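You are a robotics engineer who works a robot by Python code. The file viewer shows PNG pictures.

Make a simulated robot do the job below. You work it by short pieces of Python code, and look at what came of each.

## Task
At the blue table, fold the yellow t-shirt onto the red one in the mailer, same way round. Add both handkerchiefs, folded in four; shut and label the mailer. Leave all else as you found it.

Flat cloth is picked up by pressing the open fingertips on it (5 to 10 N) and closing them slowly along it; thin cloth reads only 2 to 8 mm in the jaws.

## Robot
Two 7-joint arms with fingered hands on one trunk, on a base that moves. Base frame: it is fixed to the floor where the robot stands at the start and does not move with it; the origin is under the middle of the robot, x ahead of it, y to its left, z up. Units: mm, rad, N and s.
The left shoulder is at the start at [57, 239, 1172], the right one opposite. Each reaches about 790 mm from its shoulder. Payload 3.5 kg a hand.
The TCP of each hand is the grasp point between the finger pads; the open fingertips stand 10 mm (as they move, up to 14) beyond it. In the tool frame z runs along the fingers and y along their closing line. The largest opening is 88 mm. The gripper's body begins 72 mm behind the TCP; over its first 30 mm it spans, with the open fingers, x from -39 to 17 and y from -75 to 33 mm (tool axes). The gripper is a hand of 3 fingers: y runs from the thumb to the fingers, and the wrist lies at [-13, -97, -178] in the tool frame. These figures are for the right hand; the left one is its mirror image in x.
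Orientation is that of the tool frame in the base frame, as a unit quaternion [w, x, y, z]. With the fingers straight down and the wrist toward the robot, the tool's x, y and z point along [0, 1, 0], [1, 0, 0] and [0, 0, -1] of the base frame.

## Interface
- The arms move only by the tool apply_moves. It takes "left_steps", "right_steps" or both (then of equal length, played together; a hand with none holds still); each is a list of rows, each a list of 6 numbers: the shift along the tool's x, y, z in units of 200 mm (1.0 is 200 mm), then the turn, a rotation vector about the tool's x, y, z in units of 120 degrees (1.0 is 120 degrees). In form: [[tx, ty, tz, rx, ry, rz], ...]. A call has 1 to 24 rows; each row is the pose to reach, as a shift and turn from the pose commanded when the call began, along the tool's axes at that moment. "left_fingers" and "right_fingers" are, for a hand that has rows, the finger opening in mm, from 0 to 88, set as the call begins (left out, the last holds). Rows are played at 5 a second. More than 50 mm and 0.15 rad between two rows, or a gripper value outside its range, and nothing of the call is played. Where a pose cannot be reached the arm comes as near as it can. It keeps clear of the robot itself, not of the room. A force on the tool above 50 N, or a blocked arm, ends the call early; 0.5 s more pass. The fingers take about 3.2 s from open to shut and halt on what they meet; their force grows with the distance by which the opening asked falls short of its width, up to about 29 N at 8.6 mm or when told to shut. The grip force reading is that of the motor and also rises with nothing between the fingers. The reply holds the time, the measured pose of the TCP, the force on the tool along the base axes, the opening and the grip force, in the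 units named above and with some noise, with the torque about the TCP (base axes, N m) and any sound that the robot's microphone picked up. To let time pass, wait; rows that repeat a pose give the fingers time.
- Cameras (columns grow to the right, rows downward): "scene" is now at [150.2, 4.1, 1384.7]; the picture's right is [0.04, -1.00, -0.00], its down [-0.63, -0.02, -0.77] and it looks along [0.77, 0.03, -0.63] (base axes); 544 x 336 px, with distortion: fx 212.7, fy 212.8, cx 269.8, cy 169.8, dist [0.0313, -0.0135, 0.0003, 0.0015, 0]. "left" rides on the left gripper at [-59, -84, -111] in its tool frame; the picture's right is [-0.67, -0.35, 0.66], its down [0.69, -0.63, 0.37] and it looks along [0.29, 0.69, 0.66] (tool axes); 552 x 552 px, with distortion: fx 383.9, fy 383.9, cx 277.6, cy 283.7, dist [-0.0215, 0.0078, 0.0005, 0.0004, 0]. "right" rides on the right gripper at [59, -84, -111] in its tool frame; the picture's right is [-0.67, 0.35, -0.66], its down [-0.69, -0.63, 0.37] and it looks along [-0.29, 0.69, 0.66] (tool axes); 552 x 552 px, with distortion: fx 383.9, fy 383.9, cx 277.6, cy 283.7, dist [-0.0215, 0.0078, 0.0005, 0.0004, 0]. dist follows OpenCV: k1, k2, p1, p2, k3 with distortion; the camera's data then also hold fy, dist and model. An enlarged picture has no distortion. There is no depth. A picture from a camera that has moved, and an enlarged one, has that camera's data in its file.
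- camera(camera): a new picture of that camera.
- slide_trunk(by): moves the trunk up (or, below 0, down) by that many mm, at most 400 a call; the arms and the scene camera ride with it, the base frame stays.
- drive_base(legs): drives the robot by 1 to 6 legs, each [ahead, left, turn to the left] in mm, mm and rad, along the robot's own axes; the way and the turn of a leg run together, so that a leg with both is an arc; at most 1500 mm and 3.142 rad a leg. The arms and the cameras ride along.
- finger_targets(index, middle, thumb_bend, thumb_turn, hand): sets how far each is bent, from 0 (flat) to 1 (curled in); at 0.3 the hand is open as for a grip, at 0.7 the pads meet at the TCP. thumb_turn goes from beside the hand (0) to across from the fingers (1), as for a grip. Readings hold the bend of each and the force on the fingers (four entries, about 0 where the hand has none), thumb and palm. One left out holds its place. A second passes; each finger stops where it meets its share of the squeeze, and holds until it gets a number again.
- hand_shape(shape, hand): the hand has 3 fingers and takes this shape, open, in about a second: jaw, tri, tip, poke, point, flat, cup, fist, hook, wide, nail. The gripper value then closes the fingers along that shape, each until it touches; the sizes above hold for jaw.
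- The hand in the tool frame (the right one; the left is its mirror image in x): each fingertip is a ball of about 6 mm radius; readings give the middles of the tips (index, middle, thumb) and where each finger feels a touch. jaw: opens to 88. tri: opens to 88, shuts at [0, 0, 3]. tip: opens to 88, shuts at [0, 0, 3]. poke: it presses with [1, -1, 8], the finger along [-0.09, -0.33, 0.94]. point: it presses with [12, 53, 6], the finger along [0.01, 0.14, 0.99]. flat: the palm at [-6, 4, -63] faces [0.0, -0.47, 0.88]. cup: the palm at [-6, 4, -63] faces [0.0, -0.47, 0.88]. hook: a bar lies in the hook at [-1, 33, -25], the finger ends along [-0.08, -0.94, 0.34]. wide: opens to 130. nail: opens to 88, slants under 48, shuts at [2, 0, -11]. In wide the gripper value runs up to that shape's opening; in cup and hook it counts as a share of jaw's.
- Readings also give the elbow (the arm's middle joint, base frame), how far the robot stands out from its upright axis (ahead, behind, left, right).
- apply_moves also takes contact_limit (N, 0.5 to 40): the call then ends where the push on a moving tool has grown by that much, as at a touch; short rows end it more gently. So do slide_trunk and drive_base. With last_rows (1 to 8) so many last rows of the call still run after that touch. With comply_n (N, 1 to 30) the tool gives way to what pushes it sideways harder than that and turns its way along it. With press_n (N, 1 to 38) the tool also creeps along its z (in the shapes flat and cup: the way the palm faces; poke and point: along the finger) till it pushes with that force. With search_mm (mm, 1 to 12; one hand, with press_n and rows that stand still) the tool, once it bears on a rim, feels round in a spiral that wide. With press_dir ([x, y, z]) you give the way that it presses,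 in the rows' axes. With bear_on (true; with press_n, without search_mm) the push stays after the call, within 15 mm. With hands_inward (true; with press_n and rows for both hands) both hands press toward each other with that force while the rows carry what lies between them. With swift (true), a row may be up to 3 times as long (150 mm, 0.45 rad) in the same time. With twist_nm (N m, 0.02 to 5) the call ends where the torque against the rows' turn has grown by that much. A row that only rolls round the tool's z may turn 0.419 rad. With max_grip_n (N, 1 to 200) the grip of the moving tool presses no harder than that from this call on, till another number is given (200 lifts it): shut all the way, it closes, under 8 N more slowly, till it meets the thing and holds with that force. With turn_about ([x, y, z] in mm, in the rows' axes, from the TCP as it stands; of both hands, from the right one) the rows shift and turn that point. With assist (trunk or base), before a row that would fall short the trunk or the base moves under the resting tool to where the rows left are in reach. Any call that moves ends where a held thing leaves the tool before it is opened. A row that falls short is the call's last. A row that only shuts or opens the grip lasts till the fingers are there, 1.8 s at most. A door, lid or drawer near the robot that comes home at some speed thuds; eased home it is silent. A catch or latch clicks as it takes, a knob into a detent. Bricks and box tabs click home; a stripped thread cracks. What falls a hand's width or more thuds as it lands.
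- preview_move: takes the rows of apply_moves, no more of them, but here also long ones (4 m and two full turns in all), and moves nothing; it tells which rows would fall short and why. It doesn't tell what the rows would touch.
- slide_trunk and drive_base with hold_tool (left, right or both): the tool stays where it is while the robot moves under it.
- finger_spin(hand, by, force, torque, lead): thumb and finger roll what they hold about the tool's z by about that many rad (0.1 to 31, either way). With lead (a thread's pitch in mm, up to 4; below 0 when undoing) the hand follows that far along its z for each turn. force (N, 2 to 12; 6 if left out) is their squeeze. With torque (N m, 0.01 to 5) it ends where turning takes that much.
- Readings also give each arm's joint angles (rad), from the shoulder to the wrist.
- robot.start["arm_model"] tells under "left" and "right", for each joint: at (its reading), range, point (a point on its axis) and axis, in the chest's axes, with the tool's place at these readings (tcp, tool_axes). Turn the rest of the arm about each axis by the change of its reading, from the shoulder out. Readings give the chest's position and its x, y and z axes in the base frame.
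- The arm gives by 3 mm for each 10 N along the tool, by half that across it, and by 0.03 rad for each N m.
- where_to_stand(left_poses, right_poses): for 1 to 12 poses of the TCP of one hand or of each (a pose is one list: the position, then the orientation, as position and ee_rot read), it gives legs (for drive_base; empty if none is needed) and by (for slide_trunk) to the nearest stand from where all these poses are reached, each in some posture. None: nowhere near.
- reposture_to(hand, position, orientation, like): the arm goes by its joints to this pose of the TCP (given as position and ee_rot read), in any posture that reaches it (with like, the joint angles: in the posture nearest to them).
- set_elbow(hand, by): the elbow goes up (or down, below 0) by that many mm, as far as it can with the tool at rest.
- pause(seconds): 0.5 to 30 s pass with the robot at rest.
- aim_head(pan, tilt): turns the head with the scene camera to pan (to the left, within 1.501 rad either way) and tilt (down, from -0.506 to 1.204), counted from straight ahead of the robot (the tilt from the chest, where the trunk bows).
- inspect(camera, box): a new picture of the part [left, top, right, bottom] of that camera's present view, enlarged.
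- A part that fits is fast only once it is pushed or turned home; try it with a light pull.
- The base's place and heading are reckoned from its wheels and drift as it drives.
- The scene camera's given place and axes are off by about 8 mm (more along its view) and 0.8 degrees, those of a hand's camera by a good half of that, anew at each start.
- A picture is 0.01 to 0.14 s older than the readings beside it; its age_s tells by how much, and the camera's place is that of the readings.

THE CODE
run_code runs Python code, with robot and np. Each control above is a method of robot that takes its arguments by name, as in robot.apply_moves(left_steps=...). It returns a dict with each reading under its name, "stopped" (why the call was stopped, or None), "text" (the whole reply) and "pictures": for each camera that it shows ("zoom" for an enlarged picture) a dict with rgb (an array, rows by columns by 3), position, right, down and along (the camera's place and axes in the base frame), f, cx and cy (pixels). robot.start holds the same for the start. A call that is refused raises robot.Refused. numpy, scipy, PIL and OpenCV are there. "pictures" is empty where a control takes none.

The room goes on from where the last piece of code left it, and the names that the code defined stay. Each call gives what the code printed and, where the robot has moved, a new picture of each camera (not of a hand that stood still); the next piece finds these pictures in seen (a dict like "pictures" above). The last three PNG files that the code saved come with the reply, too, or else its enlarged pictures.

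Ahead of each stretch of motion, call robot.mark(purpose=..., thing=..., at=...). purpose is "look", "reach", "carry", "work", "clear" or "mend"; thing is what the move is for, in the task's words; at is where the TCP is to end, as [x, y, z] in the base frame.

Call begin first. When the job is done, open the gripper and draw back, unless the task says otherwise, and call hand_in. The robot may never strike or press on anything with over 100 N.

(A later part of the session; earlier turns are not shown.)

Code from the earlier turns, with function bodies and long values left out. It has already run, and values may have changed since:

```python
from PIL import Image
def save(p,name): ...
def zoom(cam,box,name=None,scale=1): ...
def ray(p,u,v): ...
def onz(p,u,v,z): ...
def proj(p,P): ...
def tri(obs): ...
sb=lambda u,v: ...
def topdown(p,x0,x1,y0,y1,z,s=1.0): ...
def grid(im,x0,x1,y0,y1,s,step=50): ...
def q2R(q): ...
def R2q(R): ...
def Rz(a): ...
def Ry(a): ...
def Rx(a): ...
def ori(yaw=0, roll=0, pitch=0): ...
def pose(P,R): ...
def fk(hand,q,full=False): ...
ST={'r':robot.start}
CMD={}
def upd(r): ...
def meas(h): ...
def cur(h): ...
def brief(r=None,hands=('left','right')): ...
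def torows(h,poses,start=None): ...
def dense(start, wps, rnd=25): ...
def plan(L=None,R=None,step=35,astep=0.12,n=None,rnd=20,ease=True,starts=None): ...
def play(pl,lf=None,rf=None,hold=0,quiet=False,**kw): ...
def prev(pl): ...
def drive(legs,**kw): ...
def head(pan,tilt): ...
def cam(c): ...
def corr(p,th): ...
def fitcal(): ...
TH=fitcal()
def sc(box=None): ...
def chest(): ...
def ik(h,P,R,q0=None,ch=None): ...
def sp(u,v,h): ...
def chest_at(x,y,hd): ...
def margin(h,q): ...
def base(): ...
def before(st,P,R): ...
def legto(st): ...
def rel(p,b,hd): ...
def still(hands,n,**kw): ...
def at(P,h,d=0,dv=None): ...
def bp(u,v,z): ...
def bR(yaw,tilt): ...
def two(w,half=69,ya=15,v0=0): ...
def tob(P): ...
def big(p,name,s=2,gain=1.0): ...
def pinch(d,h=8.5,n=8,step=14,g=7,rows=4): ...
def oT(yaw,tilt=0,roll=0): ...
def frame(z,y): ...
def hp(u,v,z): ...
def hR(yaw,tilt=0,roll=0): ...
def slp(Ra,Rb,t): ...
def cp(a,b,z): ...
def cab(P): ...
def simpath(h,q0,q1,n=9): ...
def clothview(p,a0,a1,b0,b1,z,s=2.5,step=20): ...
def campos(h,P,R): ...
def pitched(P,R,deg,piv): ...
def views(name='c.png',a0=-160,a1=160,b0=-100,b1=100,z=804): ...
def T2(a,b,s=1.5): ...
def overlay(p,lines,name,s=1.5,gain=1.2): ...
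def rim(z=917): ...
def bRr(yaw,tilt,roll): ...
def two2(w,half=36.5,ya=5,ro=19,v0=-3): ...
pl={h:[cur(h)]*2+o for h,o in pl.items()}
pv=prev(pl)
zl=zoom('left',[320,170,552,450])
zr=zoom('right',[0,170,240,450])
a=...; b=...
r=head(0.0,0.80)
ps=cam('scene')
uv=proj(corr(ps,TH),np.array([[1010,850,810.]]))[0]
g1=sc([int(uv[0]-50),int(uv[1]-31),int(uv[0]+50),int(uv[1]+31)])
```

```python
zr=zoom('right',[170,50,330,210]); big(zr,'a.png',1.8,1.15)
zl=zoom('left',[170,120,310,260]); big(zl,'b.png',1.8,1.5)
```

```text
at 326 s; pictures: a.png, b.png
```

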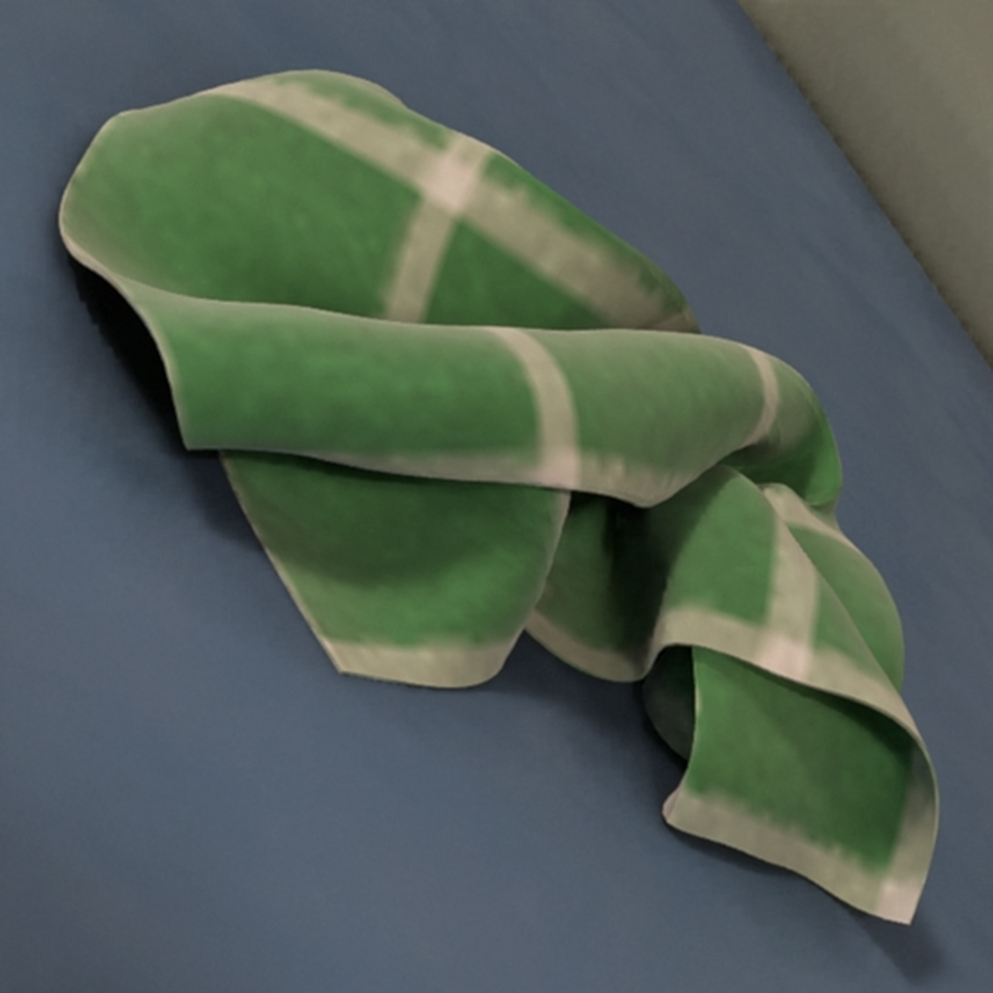

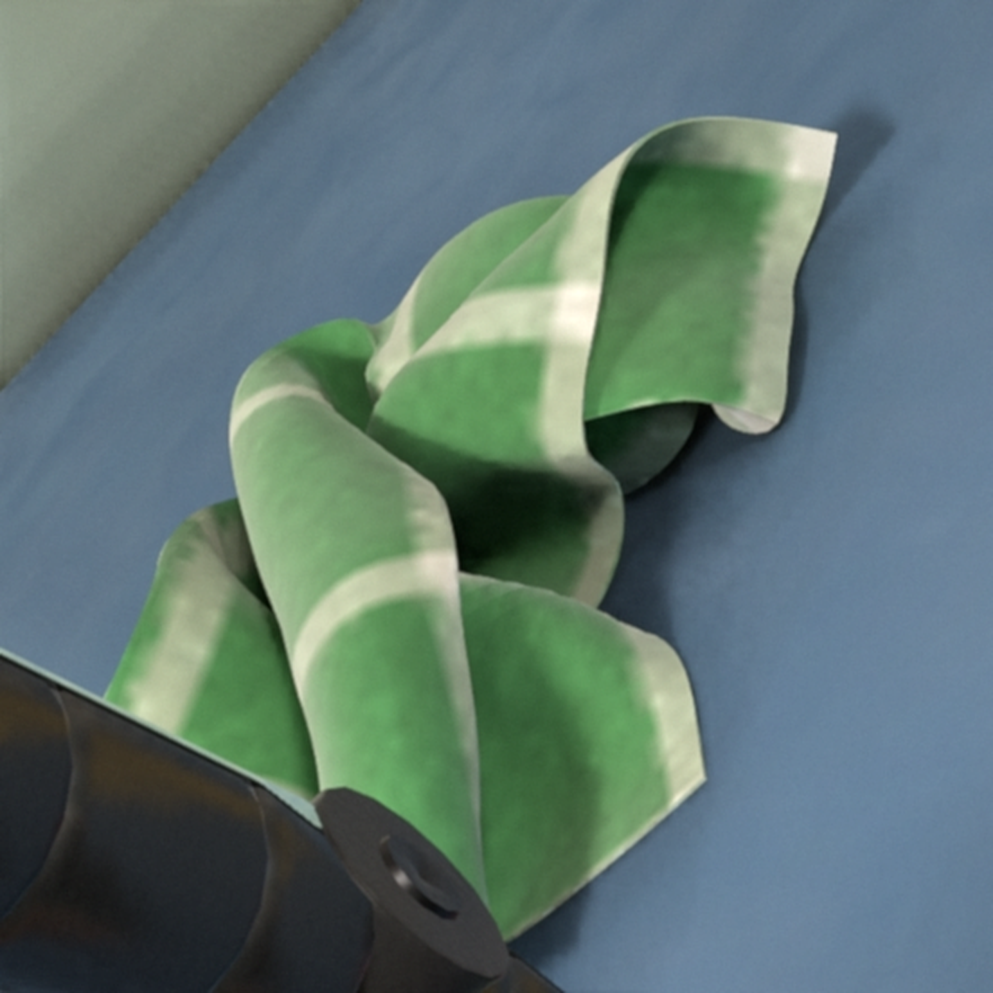

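```python
def T3(nm,r=None,l=None,s_=None):
    obs=[]
    if r: obs.append((zr,r[0]/1.8,r[1]/1.8))
    if l: obs.append((zl,l[0]/1.8,l[1]/1.8))
    if s_: obs.append((g1,s_[0]/2,s_[1]/2))
    o=tri(obs); print(nm,np.round(o[0],1),o[1]); return o[0]
A_=T3('A',(910,922),(836,133)); T3('A3',(910,922),(836,133),(893,303))
B_=T3('B',(340,672),(705,779)); T3('B3',(340,672),(705,779),(617,512))
T3('fold2',(668,818),(770,430)); T3('fold2 3',(668,818),(770,430),(768,388))
T3('cross1',(790,668),(595,312)); T3('cross1 3',(790,668),(595,312),(745,298))
T3('arch top',(925,755),(640,140)); T3('arch top3',(925,755),(640,140),(835,250))
T3('edge bend',(660,650),(585,455),(697,337))
T3('B edge',(500,678),(672,645),(652,430))
T3('roll cross',(560,480),(450,572),(605,355))
T3('roll end',(187,447),None,(487,510))
```

```text
A [1035.9  730.7  813.7] [0.7, 0.7]
A3 [1030.8  731.1  816. ] [1.1, 0.6, 0.7]
B [944.9 820.9 801. ] [0.7, 0.7]
B3 [938.9 819.4 804.6] [1.1, 1.0, 0.5]
fold2 [1007.7  774.8  799.8] [0.9, 0.9]
fold2 3 [997.8 773.8 804.9] [1.4, 1.4, 0.7]
cross1 [1020.7  781.3  832.6] [1.5, 1.5]
cross1 3 [1009.2  780.8  837.4] [2.6, 1.3, 1.5]
arch top [1046.8  755.   834. ] [0.0, 0.0]
arch top3 [1032.1  753.9  839.9] [1.0, 2.0, 1.3]
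edge bend [1002.5  798.2  823.6] [1.0, 1.0, 0.5]
B edge [975.4 810.3 805.5] [3.3, 2.2, 1.3]
roll cross [976.3 825.1 840.6] [1.6, 0.6, 1.0]
roll end [928.2 859.2 815.3] [1.0, 1.0]
at 326 s; pictures: none, as the robot has not moved
```

```python
s0=corr(seen['scene'],TH) if 'scene' in seen else None
s0=sc()
print('card BL',onz(s0,322,155,802),'BR',onz(s0,447,172,802))
print('table', onz(s0,138,251,802), onz(s0,226,104,802), onz(s0,400,313,802))
for yaw,roll in [(5,55),(-5,55),(-12,55),(-5,45)]:
    R=ori(yaw,roll); P=np.array([1032,741.5,823.])
    pl=plan(R=[(P-R[:,2]*60,R),(P,R)],step=35)
    print(yaw,roll,'wrist',P+R@np.array([-13,-97,-178.]),'cam',campos('right',P,R))
    prev(pl)
```

```text
card BL [1046.57  576.65  802.  ] BR [995.91 145.38 802.  ]
table [ 643.57 1107.91  802.  ] [1354.15 1013.66  802.  ] [554.26 440.39 802.  ]
5 55 wrist [948.73 580.36 914.45] cam [953.29 677.31 935.  ]
preview: right hand would fall short: row 11, 12, 13 (row 11: the arm is stretched; short by 8.0 mm and 0.017 rad; the last pose is in reach with the trunk moved by -100.0 mm; with assist the robot looks for a place from which the rows are in reach)
right fingertips at the last pose, as now bent (base frame): [[1054.0, 749.0, 826.0], [1055.0, 741.0, 814.0], [1008.0, 742.0, 821.0]]
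-5 55 wrist [922.01 597.27 914.45] cam [943.34 691.95 935.  ]
preview: every row is in reach
right fingertips at the last pose, as now bent (base frame): [[1055.0, 745.0, 826.0], [1055.0, 737.0, 814.0], [1008.0, 747.0, 821.0]]
-12 55 wrist [905.25 611.75 914.45] cam [937.97 703.13 935.  ]
preview: every row is in reach
right fingertips at the last pose, as now bent (base frame): [[1056.0, 742.0, 826.0], [1054.0, 735.0, 814.0], [1009.0, 749.0, 821.0]]
-5 45 wrist [923.6  615.41 939.67] cam [945.11 712.19 943.21]
preview: every row is in reach
right fingertips at the last pose, as now bent (base frame): [[1055.0, 746.0, 825.0], [1054.0, 736.0, 815.0], [1008.0, 746.0, 821.0]]
at 326 s; pictures: scene
```

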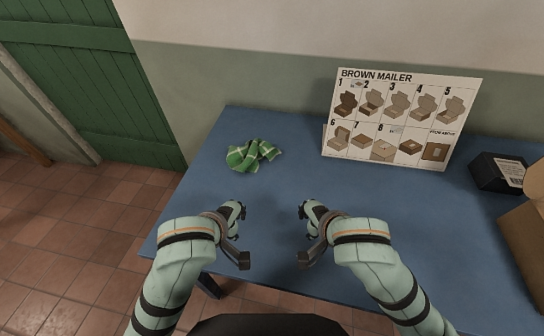

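```python
RA=ori(-3,52); PA=np.array([1032,741.5,823.])
pl=plan(R=[(np.array([930,665,895.]),slp(cur('right')[1],RA,0.8)),(PA-RA[:,2]*42,RA)],step=35)
pv=prev(pl)
if 'every row' in pv['text']:
    robot.mark(purpose='reach',thing='green handkerchief',at=[float(x) for x in PA])
    r=play(pl,rf=38)
    zr2=cam('right'); big(zr2,'a.png',1.8,1.15)
    g2=sc([225,120,315,176]); big(g2,'b.png',1.8,1.3)
    print(r['right_joint angles'])
```

```text
preview: every row is in reach
right fingertips at the last pose, as now bent (base frame): [[1053.0, 713.0, 851.0], [1053.0, 705.0, 840.0], [1006.0, 713.0, 847.0]]
t 329.0 stopped: None base [347.6, 732.6, 0.084]
  right [1030.4, 709.0, 848.7] F [-0.8, 3.1, 2.5] gap 37.4 grip 0.1 elbow [650.0, 505.0, 1016.0] ff [0.0, 0.0, 0.0, 0.1, 0.1, 0.0]
  > right joints allow a turn about the tool's z of: [0.0, 0.0]
[0.887, 0.18, -0.126, 0.682, 1.307, -0.707, 0.325]
at 329 s; pictures: scene, right, a.png, b.png
```

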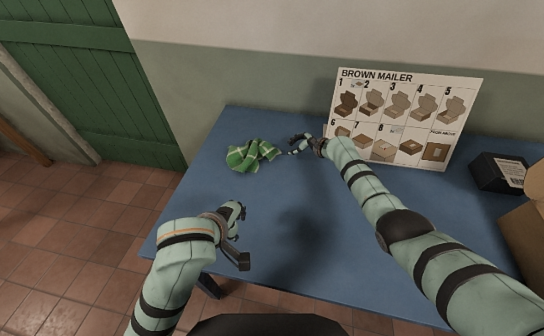

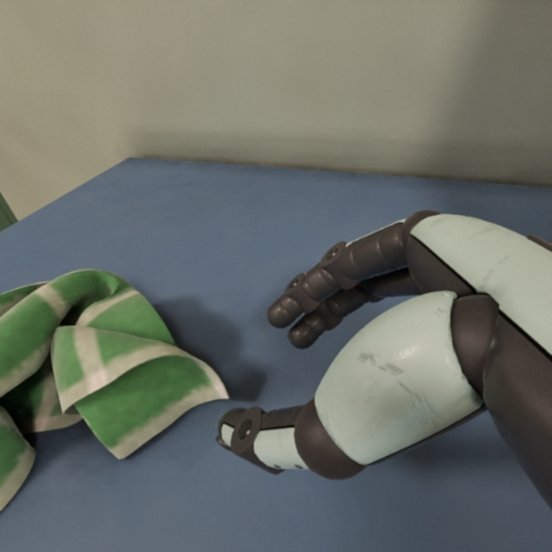

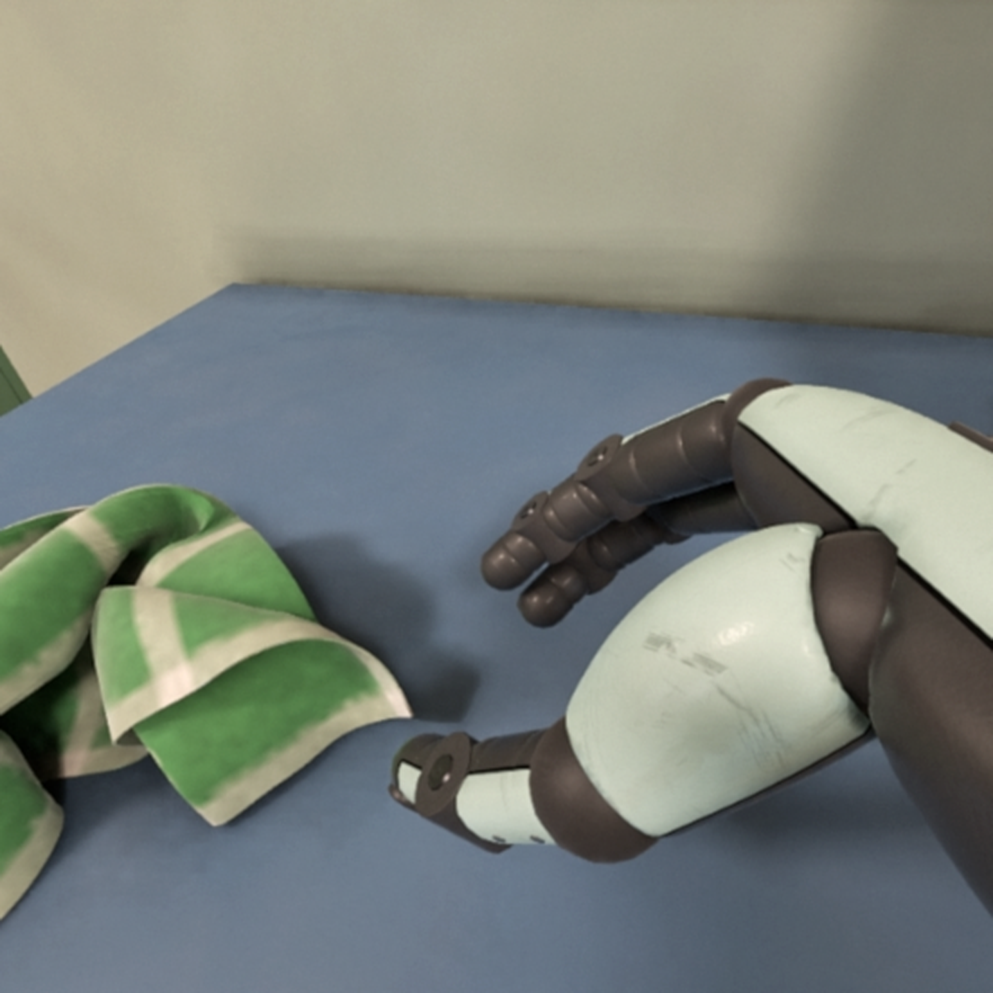

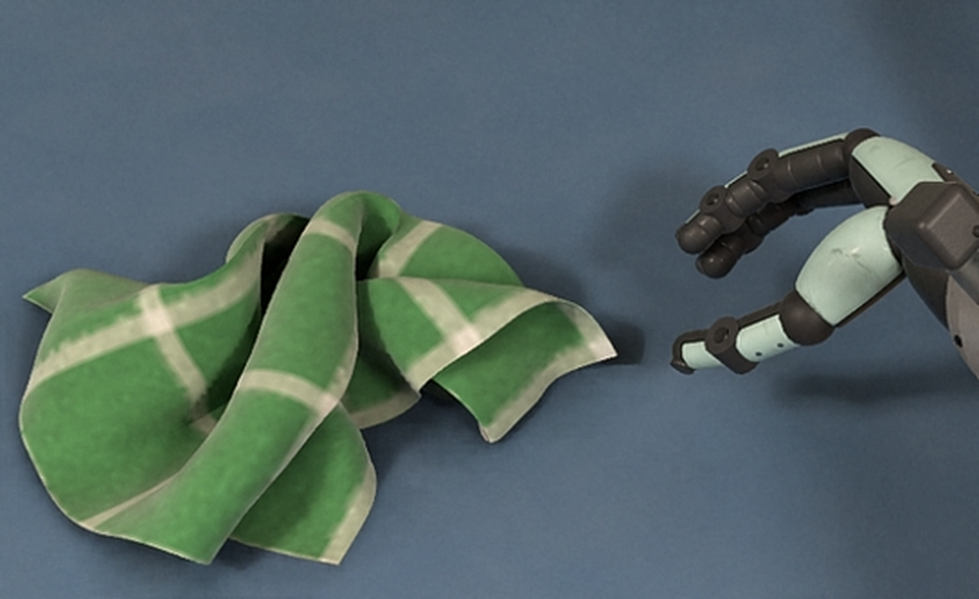

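```python
def T4(nm,r2,r=None,l=None,s_=None):
    obs=[(zr2,r2[0]/1.8,r2[1]/1.8)]
    if r: obs.append((zr,r[0]/1.8,r[1]/1.8))
    if l: obs.append((zl,l[0]/1.8,l[1]/1.8))
    if s_: obs.append((g1,s_[0]/2,s_[1]/2))
    o=tri(obs); print(nm,np.round(o[0],1),o[1]); return o[0]
T4('A',(411,716),(910,922),(836,133)); T4('A rr',(411,716),(910,922)); T4('A+s',(411,716),(910,922),(836,133),(893,303))
T4('fold2',(217,825),(668,818),(770,430))
T4('cross1',(178,700),(790,668),(595,312))
T4('edge bend',(112,741),(660,650),(585,455))
# edge curve by epipolar matching between near right picture and left picture
def curve_match(pa,ca,pb,cb,sa=1.8,sb=1.8):
    cb=np.array(cb,float); D=np.vstack([np.linspace(cb[i],cb[i+1],30) for i in range(len(cb)-1)])
    for a in ca:
        best=min((tri([(pa,a[0]/sa,a[1]/sa),(pb,d[0]/sb,d[1]/sb)]) for d in D[::2]),key=lambda o:np.sum(o[1]))
        print(a,np.round(best[0],1),best[1])
print('edge1'); curve_match(zr2,[(395,682),(372,656),(340,636),(300,630)],zl,[(836,133),(770,120),(700,118),(650,135),(615,170),(603,240)])
print('edge2'); curve_match(zr2,[(380,719),(345,735),(300,768)],zl,[(836,133),(826,200),(797,280),(788,400)])
```

```text
A [1027.4  731.2  817.9] [0.6, 1.3, 1.0]
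A rr [1026.2  730.4  819.5] [0.6, 0.6]
A+s [1027.8  731.4  817.8] [0.6, 1.4, 1.0, 0.8]
fold2 [994.8 773.5 806.4] [0.9, 1.7, 1.7]
cross1 [1008.4  779.9  837.7] [1.1, 2.2, 1.9]
edge bend [999.3 798.  825.6] [0.6, 1.6, 1.1]
edge1
(395, 682) [1032.3  736.9  823.6] [0.2, 0.2]
(372, 656) [1034.3  742.9  830.2] [0.1, 0.1]
(340, 636) [1034.1  750.   836.3] [0.0, 0.0]
(300, 630) [1030.9  758.2  840.3] [0.1, 0.1]
edge2
(380, 719) [1032.   746.   804.8] [0.0, 0.0]
(345, 735) [1025.1  753.2  805.2] [0.0, 0.0]
(300, 768) [1013.8  761.1  804.2] [0.0, 0.0]
at 329 s; pictures: none, as the robot has not moved
```

```python
PA=np.array([1026,748,823.])
pl=plan(R=[(PA-RA[:,2]*18+np.array([0,0,-3.]),RA),(PA,RA)],step=14,rnd=6)
pv=prev(pl)
if 'every row' in pv['text']:
    robot.mark(purpose='reach',thing='green handkerchief',at=[float(x) for x in PA])
    r=play(pl,quiet=True)
    big(cam('right'),'a.png',1.5,1.15)
    r=still(('right',),2,max_grip_n=9,right_fingers=0)
    print(r['right_fingertips'],r['right_bend'])
    big(zoom('right',[120,230,400,510]),'b.png',1.5,1.15)
```

```text
preview: every row is in reach
right fingertips at the last pose, as now bent (base frame): [[1051.0, 753.0, 825.0], [1051.0, 744.0, 814.0], [1000.0, 752.0, 821.0]]
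t 333.0 stopped: None base [347.6, 732.6, 0.084]
  right [1027.2, 748.5, 822.2] F [1.3, 2.2, 2.6] gap 0.0 grip 8.4 elbow [665.0, 545.0, 1041.0] ff [0.0, 0.0, 0.0, 0.0, 0.0, 0.0]
  > right joints allow a turn about the tool's z of: [0.0, 0.0]
[[3.8, 2.8, 4.5], [-8.6, 1.4, 2.4], [-0.5, -3.4, 3.6]] [0.7, 0.71, 0.32, 1.0]
at 333 s; pictures: scene, right, a.png, b.png
```

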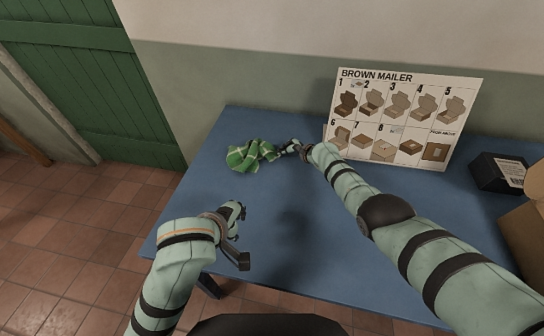

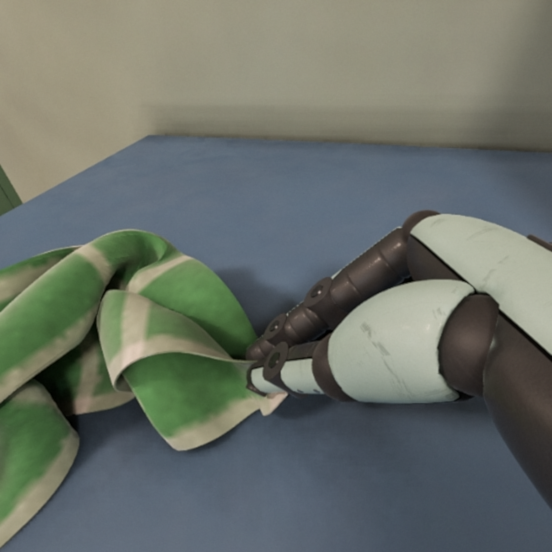

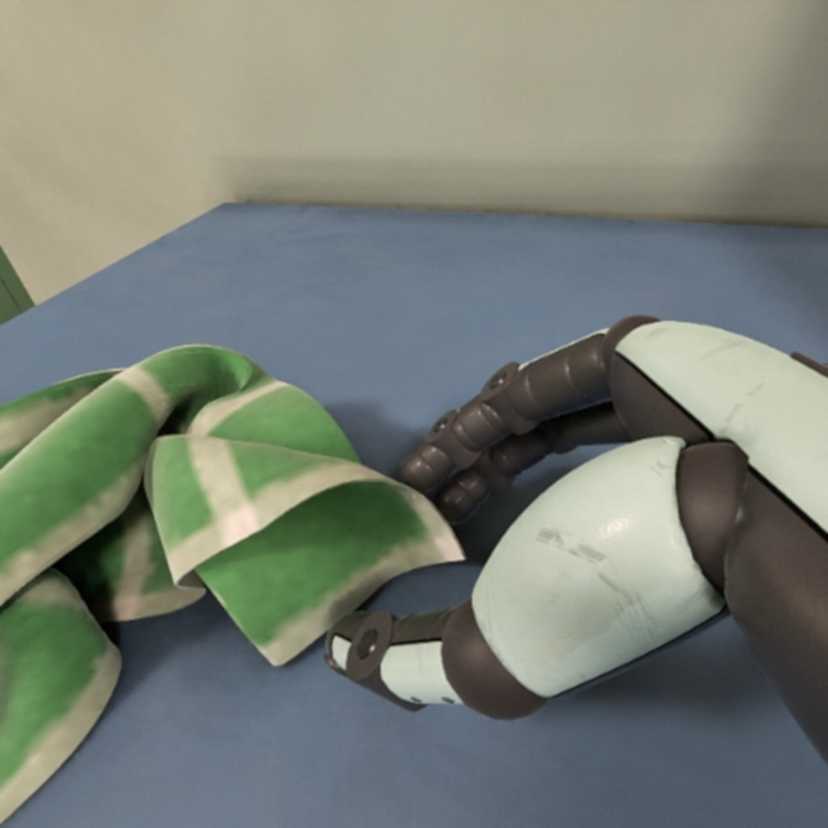

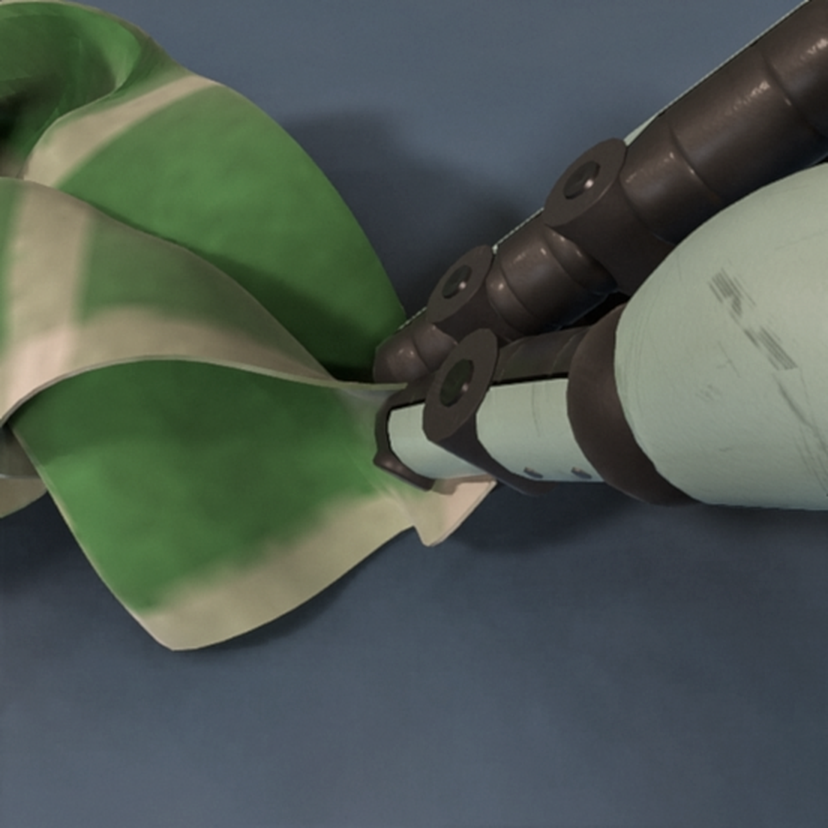

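```python
R1=ori(5,40)
pl=plan(R=[(np.array([1005,738,880.]),RA),(np.array([860,700,1130.]),R1)],step=24)
pv=prev(pl)
if 'every row' in pv['text']:
    robot.mark(purpose='work',thing='green handkerchief',at=[860.,700.,1130.])
    r=play(pl)
    print(r['right_fingertips'],r['right_bend'])
    big(sc([190,40,350,240]),'a.png',2,1.3)
    big(cam('left'),'b.png',1.5,1.3)
```

```text
preview: every row is in reach
right fingertips at the last pose, as now bent (base frame): [[862.0, 707.0, 1129.0], [861.0, 696.0, 1122.0], [856.0, 702.0, 1127.0]]
t 336.5 stopped: None base [347.6, 732.6, 0.084]
  right [859.3, 700.4, 1130.2] F [0.8, 1.6, 2.4] gap 0.0 grip 8.7 elbow [661.0, 393.0, 1061.0] ff [0.0, 0.0, 0.0, 0.1, 0.0, 0.0]
  > right joints allow a turn about the tool's z of: [1.745, -2.269]
[[3.8, 2.8, 4.5], [-8.6, 1.4, 2.4], [-0.2, -2.4, 3.5]] [0.7, 0.71, 0.32, 1.0]
at 337 s; pictures: scene, right, a.png, b.png
```

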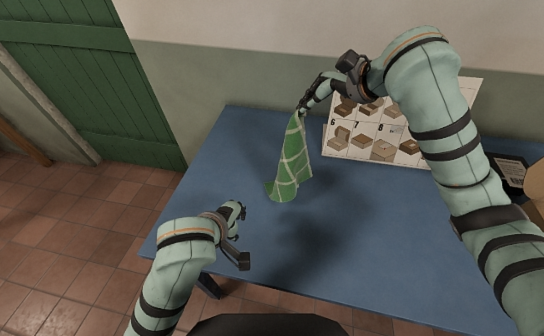

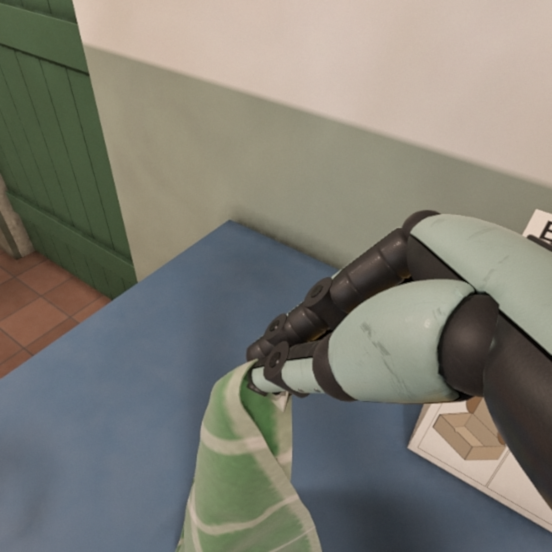

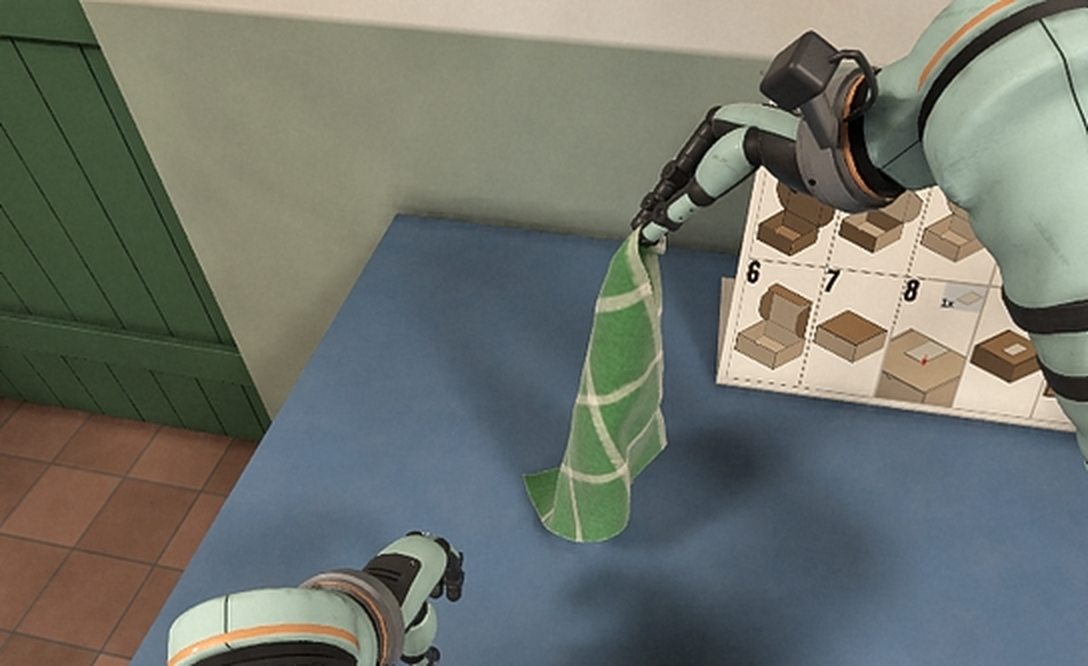

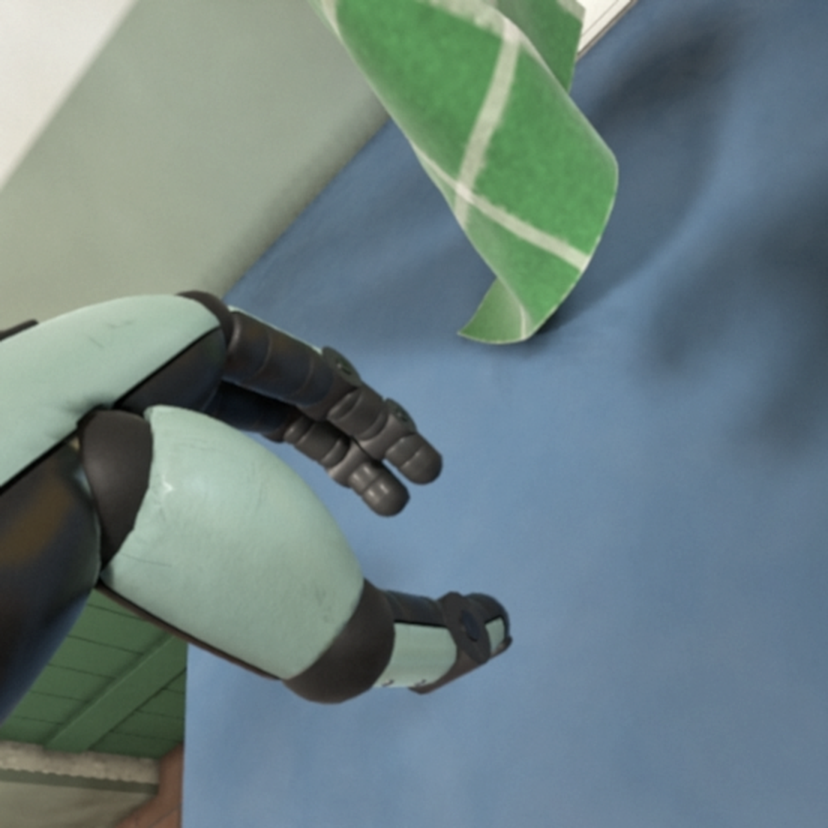

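```python
g3=sc([250,100,330,210]); big(g3,'a.png',2.2,1.3)
zl3=zoom('left',[260,0,460,240]); big(zl3,'b.png',1.5,1.2)
```

```text
at 341 s; pictures: a.png, b.png
```

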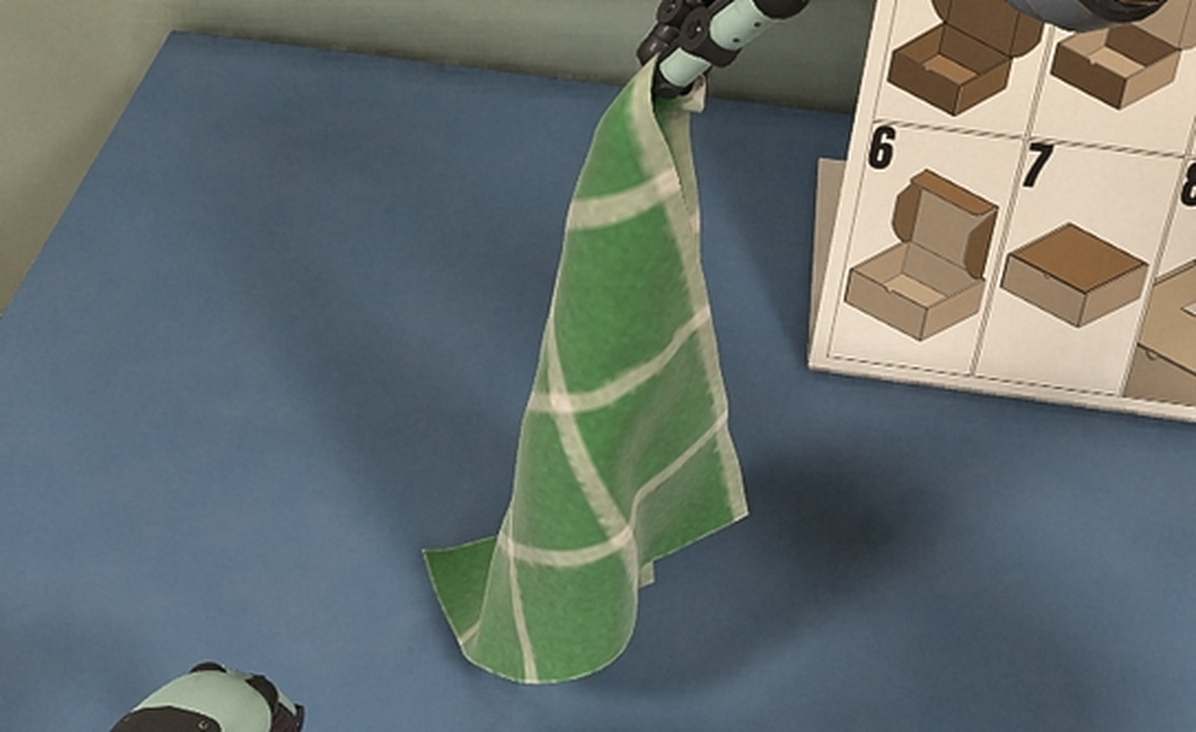

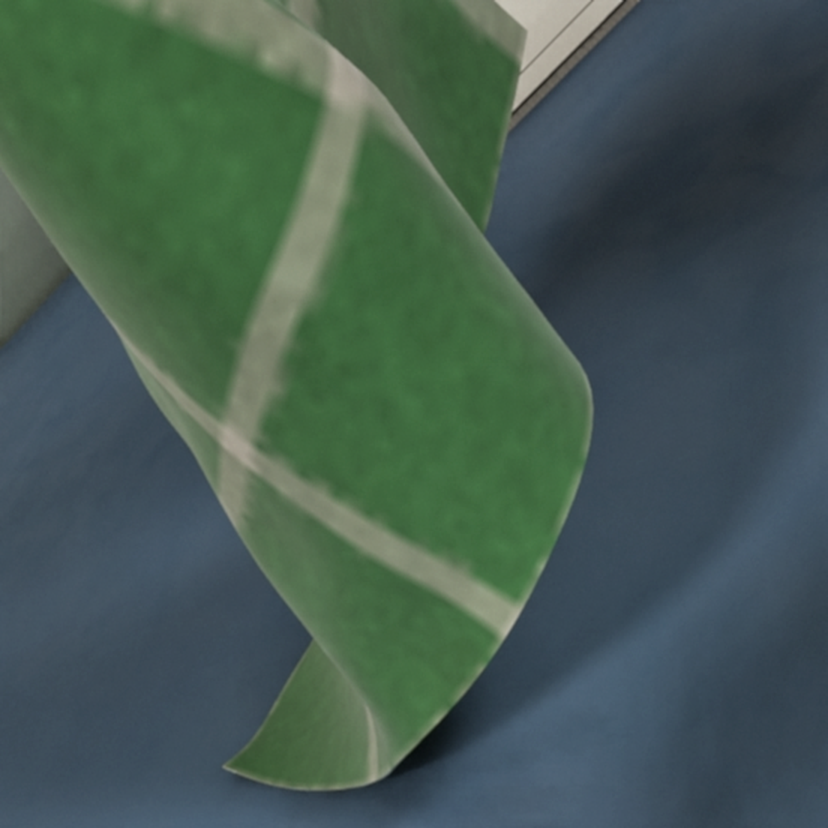

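```python
def T5(nm,s_,l):
    o=tri([(g3,s_[0]/2.2,s_[1]/2.2),(zl3,l[0]/1.5,l[1]/1.5)]); print(nm,np.round(o[0],1),o[1]); return o[0]
B_=T5('B',(747,515),(526,33)); T5('C',(424,550),(224,768)); T5('e134',(533,681),(510,620)); T5('cross',(622,540),(345,85)); T5('e201',(462,640),(375,778)); T5('cross2',(510,545),(238,445))
curve_match(zl3,[(510,120),(490,215),(590,390),(570,500)],g3,[(747,515),(700,540),(650,563),(638,590),(634,630),(610,665),(570,680),(533,681)],1.5,2.2)
```

```text
B [855.2 641.2 905.4] [2.4, 2.4]
C [895.1 786.9 807.4] [0.6, 0.6]
e134 [792.5 727.8 856.3] [0.1, 0.1]
cross [806.  697.4 945.4] [0.5, 0.5]
e201 [839.5 762.8 812. ] [0.2, 0.2]
cross2 [828.4 740.9 906.4] [0.4, 0.4]
(510, 120) [737.1 711.6 954.7] [0.0, 0.0]
(490, 215) [811. 686. 909.] [0.0, 0.0]
(590, 390) [790.2 694.6 882.3] [0.0, 0.0]
(570, 500) [866.3 678.3 808.1] [0.0, 0.0]
at 341 s; pictures: none, as the robot has not moved
```

```python
r=ST['r']; print(r['right_joint angles'],r['left_joint angles'],r['chest position'])
def track(h,poses,q0=None,ch=None):
    q=np.array(q0 if q0 is not None else ST['r'][h+'_joint angles']); out=[]
    for P,R in poses:
        q,e,el,wr=ik(h,P,R,q,ch); out.append((q,e,el,wr))
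    return out
for A0 in ([860,700,1175],[860,620,1175],[900,680,1175]):
  for yaw,roll in [(-80,40),(-100,40),(-120,40),(-100,65),(-120,65)]:
    pl=plan(R=[(np.array(A0,float),ori(yaw,roll))],step=35,astep=0.25)
    o=track('right',pl['right']); pv=robot.preview_move(right_steps=torows('right',pl['right']))
    print(A0,yaw,roll,np.round(o[-1][0],2),round(max(x[1] for x in o),1),np.round(o[-1][2]),np.round(o[-1][3]),pv['text'][:110].replace('\n',' '))
```

```text
[0.909, 0.599, -0.271, 2.002, 1.478, -1.805, 1.745] [0.113, 0.079, -0.564, 2.416, 0.555, -2.101, 1.117] [342.5, 728.4, 1202.9]
[860, 700, 1175] -80 40 [ 1.07 -0.38 -0.11  1.75  0.14 -2.84  2.74] 10.3 [ 609.  672. 1053.] [ 725.  770. 1297.] right hand would fall short: row 6, 7, 8 (row 6: the arm would meet the robot's body; short by 4.0 mm and 0.12
[860, 700, 1175] -100 40 [ 1.15 -0.38 -0.02  1.53 -0.01 -2.84  2.98] 47.3 [ 618.  676. 1070.] [ 768.  791. 1285.] right hand would fall short: row 6, 7, 8, 9 (row 6: the arm would meet the robot's body; short by 4.0 mm and 0
[860, 700, 1175] -120 40 [ 1.25 -0.38  0.17  1.41 -0.26 -2.79  2.98] 100.5 [ 629.  680. 1092.] [ 809.  774. 1295.] right hand would fall short: row 6, 7, 8, 9, 10 (row 6: the arm would meet the robot's body; short by 5.0 mm a
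[860, 700, 1175] -100 65 [ 0.94 -0.38 -0.31  1.67 -0.4  -2.53  2.98] 9.6 [ 589.  666. 1026.] [ 712.  816. 1237.] right hand would fall short: row 8, 9 (row 8: the arm would meet the robot's body; short by 3.0 mm and 0.105 r
[860, 700, 1175] -120 65 [ 0.99 -0.38 -0.19  1.58 -0.6  -2.54  2.98] 72.9 [ 597.  667. 1035.] [ 746.  807. 1236.] right hand would fall short: row 9, 10, 11 (row 9: the arm would meet the robot's body; short by 5.0 mm and 0.
[860, 620, 1175] -80 40 [ 1.02 -0.3  -0.01  1.96  0.15 -2.84  2.53] 32.4 [ 618.  647. 1039.] [ 721.  694. 1303.] right hand would fall short: row 7, 8 (row 7: the arm would meet the robot's body; short by 7.0 mm and 0.122 r
[860, 620, 1175] -100 40 [ 1.1  -0.38  0.06  1.74 -0.13 -2.84  2.77] 8.8 [ 615.  670. 1058.] [ 757.  733. 1300.] right hand would fall short: row 7, 8, 9 (row 7: the arm would meet the robot's body; short by 14.0 mm and 0.2
[860, 620, 1175] -120 40 [ 1.21 -0.38  0.23  1.52 -0.3  -2.84  2.98] 44.2 [ 628.  675. 1083.] [ 809.  736. 1297.] right hand would fall short: row 6, 7, 8, 9, 10 (row 6: the arm would meet the robot's body; short by 5.0 mm a
[860, 620, 1175] -100 65 [ 0.88 -0.19 -0.32  1.9  -0.17 -2.67  2.98] 0.0 [ 610.  611. 1006.] [ 713.  744. 1239.] every row is in reach right fingertips at the last pose, as now bent (base frame): [[864.0, 617.0, 1177.0], [8
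[860, 620, 1175] -120 65 [ 0.96 -0.38 -0.09  1.65 -0.65 -2.52  2.98] 18.2 [ 596.  663. 1030.] [ 759.  772. 1239.] right hand would fall short: row 10, 11 (row 10: the arm would meet the robot's body; short by 7.0 mm and 0.17
[900, 680, 1175] -80 40 [ 1.14 -0.28 -0.05  1.66  0.27 -2.84  2.79] 0.0 [ 635.  651. 1066.] [ 761.  754. 1303.] every row is in reach right fingertips at the last pose, as now bent (base frame): [[905.0, 679.0, 1175.0], [8
[900, 680, 1175] -100 40 [ 1.26 -0.38  0.12  1.41 -0.04 -2.82  2.98] 13.5 [ 629.  681. 1095.] [ 798.  788. 1301.] right hand would fall short: row 7, 8, 9 (row 7: the arm would meet the robot's body; short by 5.0 mm and 0.14
[900, 680, 1175] -120 40 [ 1.42 -0.38  0.41  1.18 -0.39 -2.66  2.98] 70.9 [ 641.  688. 1132.] [ 852.  773. 1308.] right hand would fall short: row 7, 8, 9, 10 (row 7: the arm would meet the robot's body; short by 8.0 mm and 
[900, 680, 1175] -100 65 [ 1.01 -0.33 -0.21  1.57 -0.39 -2.44  2.98] 0.0 [ 609.  657. 1038.] [ 753.  804. 1239.] right hand would fall short: row 9 (row 9: the arm would meet the robot's body; short by 2.0 mm and 0.07 rad; 
[900, 680, 1175] -120 65 [ 1.08 -0.38 -0.04  1.44 -0.65 -2.42  2.98] 57.4 [ 611.  671. 1055.] [ 788.  800. 1241.] right hand would fall short: row 9, 10, 11 (row 9: the arm would meet the robot's body; short by 4.0 mm and 0.
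at 341 s; pictures: scene
```

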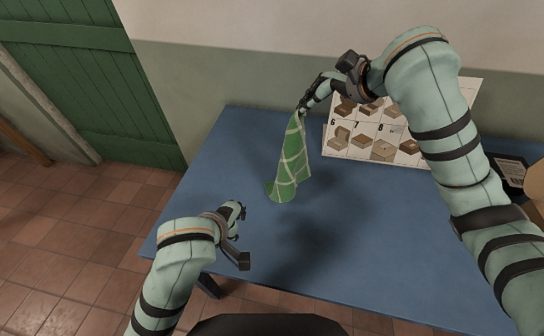

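```python
for B0 in ([790,700,950],[800,620,950],[830,680,950]):
  for yaw,roll in [(50,-60),(70,-60),(90,-60),(70,-85),(90,-85),(110,-75)]:
    pl=plan(L=[(np.array(B0,float),ori(yaw,roll))],step=35,astep=0.25)
    o=track('left',pl['left']); pv=robot.preview_move(left_steps=torows('left',pl['left']))
    print(B0,yaw,roll,np.round(o[-1][0],2),round(max(x[1] for x in o),1),np.round(o[-1][2]),np.round(o[-1][3]),pv['text'][:110].replace('\n',' '))
```

```text
[790, 700, 950] 50 -60 [ 0.07 -0.26 -0.72  1.92 -0.49 -1.26  2.16] 0.0 [385. 875. 915.] [ 605.  729. 1028.] every row is in reach left fingertips at the last pose, as now bent (base frame): [[808.0, 715.0, 953.0], [803
[790, 700, 950] 70 -60 [ 0.14 -0.38 -0.79  1.71 -0.74 -1.59  2.65] 0.0 [402. 841. 931.] [ 606.  664. 1028.] left hand would fall short: row 8 (row 8: the arm would meet the robot's body; short by 5.0 mm and 0.052 rad; 
[790, 700, 950] 90 -60 [ 0.27 -0.38 -0.8   1.61 -0.63 -1.97  2.98] 39.8 [432. 841. 937.] [ 619.  644. 1031.] left hand would fall short: row 7, 8, 9 (row 7: the arm would meet the robot's body; short by 9.0 mm and 0.105
[790, 700, 950] 70 -85 [-0.07 -0.38 -0.75  1.65 -1.37 -1.04  2.98] 14.0 [353. 840. 928.] [589. 680. 964.] left hand would fall short: row 8, 9 (row 8: the arm would meet the robot's body; short by 5.0 mm and 0.052 ra
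[790, 700, 950] 90 -85 [ 0.04 -0.38 -0.79  1.67 -1.18 -1.45  2.98] 74.9 [377. 841. 928.] [595. 666. 996.] left hand would fall short: row 8, 9, 10 (row 8: the arm would meet the robot's body; short by 18.0 mm and 0.2
[790, 700, 950] 110 -75 [ 0.16 -0.38 -0.77  1.69 -0.95 -1.86  2.98] 128.2 [406. 842. 931.] [ 613.  665. 1023.] left hand would fall short: row 7, 8, 9, 10 (row 7: the arm would meet the robot's body; short by 12.0 mm and 
[800, 620, 950] 50 -60 [ 0.23 -0.38 -0.8   1.64 -0.59 -1.34  2.4 ] 0.0 [423. 841. 934.] [ 615.  649. 1028.] every row is in reach left fingertips at the last pose, as now bent (base frame): [[818.0, 635.0, 953.0], [813
[800, 620, 950] 70 -60 [ 0.46 -0.38 -0.91  1.45 -0.44 -1.87  2.98] 14.6 [472. 837. 952.] [ 615.  600. 1029.] left hand would fall short: row 8, 9 (row 8: the arm would meet the robot's body; short by 23.0 mm and 0.157 r
[800, 620, 950] 90 -60 [ 0.37 -0.38 -0.85  1.53 -0.53 -1.96  2.98] 92.3 [454. 840. 944.] [ 619.  621. 1032.] left hand would fall short: row 6, 7, 8, 9 (row 6: the arm would meet the robot's body; short by 3.0 mm and 0.
[800, 620, 950] 70 -85 [ 0.14 -0.38 -0.85  1.53 -1.13 -1.26  2.98] 48.8 [401. 840. 931.] [594. 634. 982.] left hand would fall short: row 7, 8, 9 (row 7: the arm would meet the robot's body; short by 15.0 mm and 0.12
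[800, 620, 950] 90 -85 [ 0.18 -0.38 -0.87  1.58 -1.05 -1.55  2.98] 116.2 [408. 840. 932.] [ 595.  633. 1003.] left hand would fall short: row 7, 8, 9, 10 (row 7: the arm would meet the robot's body; short by 9.0 mm and 0
[800, 620, 950] 110 -75 [ 0.24 -0.38 -0.84  1.6  -0.87 -1.88  2.98] 176.2 [425. 841. 935.] [ 608.  637. 1024.] left hand would fall short: row 6, 7, 8, 9, 10 (row 6: the arm would meet the robot's body; short by 6.0 mm an
[830, 680, 950] 50 -60 [ 0.22 -0.32 -0.65  1.74 -0.49 -1.24  2.2 ] 0.0 [424. 862. 926.] [ 645.  709. 1028.] every row is in reach left fingertips at the last pose, as now bent (base frame): [[848.0, 695.0, 953.0], [843
[830, 680, 950] 70 -60 [ 0.37 -0.38 -0.74  1.53 -0.61 -1.66  2.77] 0.0 [456. 842. 943.] [ 646.  644. 1028.] left hand would fall short: row 8 (row 8: the arm would meet the robot's body; short by 9.0 mm and 0.07 rad; a
[830, 680, 950] 90 -60 [ 0.43 -0.38 -0.72  1.49 -0.55 -1.94  2.98] 54.7 [470. 841. 949.] [ 656.  640. 1034.] left hand would fall short: row 7, 8, 9 (row 7: the arm would meet the robot's body; short by 13.0 mm and 0.10
[830, 680, 950] 70 -85 [ 0.13 -0.38 -0.7   1.53 -1.22 -1.11  2.98] 23.7 [402. 843. 930.] [627. 669. 970.] left hand would fall short: row 8, 9 (row 8: the arm would meet the robot's body; short by 17.0 mm and 0.157 r
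[830, 680, 950] 90 -85 [ 0.2  -0.38 -0.73  1.57 -1.08 -1.47  2.98] 87.7 [418. 843. 933.] [630. 661. 999.] left hand would fall short: row 7, 8, 9, 10 (row 7: the arm would meet the robot's body; short by 5.0 mm and 0
[830, 680, 950] 110 -75 [ 0.31 -0.38 -0.7   1.58 -0.87 -1.85  2.98] 143.3 [443. 843. 938.] [ 647.  660. 1025.] left hand would fall short: row 7, 8, 9, 10 (row 7: the arm would meet the robot's body; short by 17.0 mm and
at 341 s; pictures: scene
```

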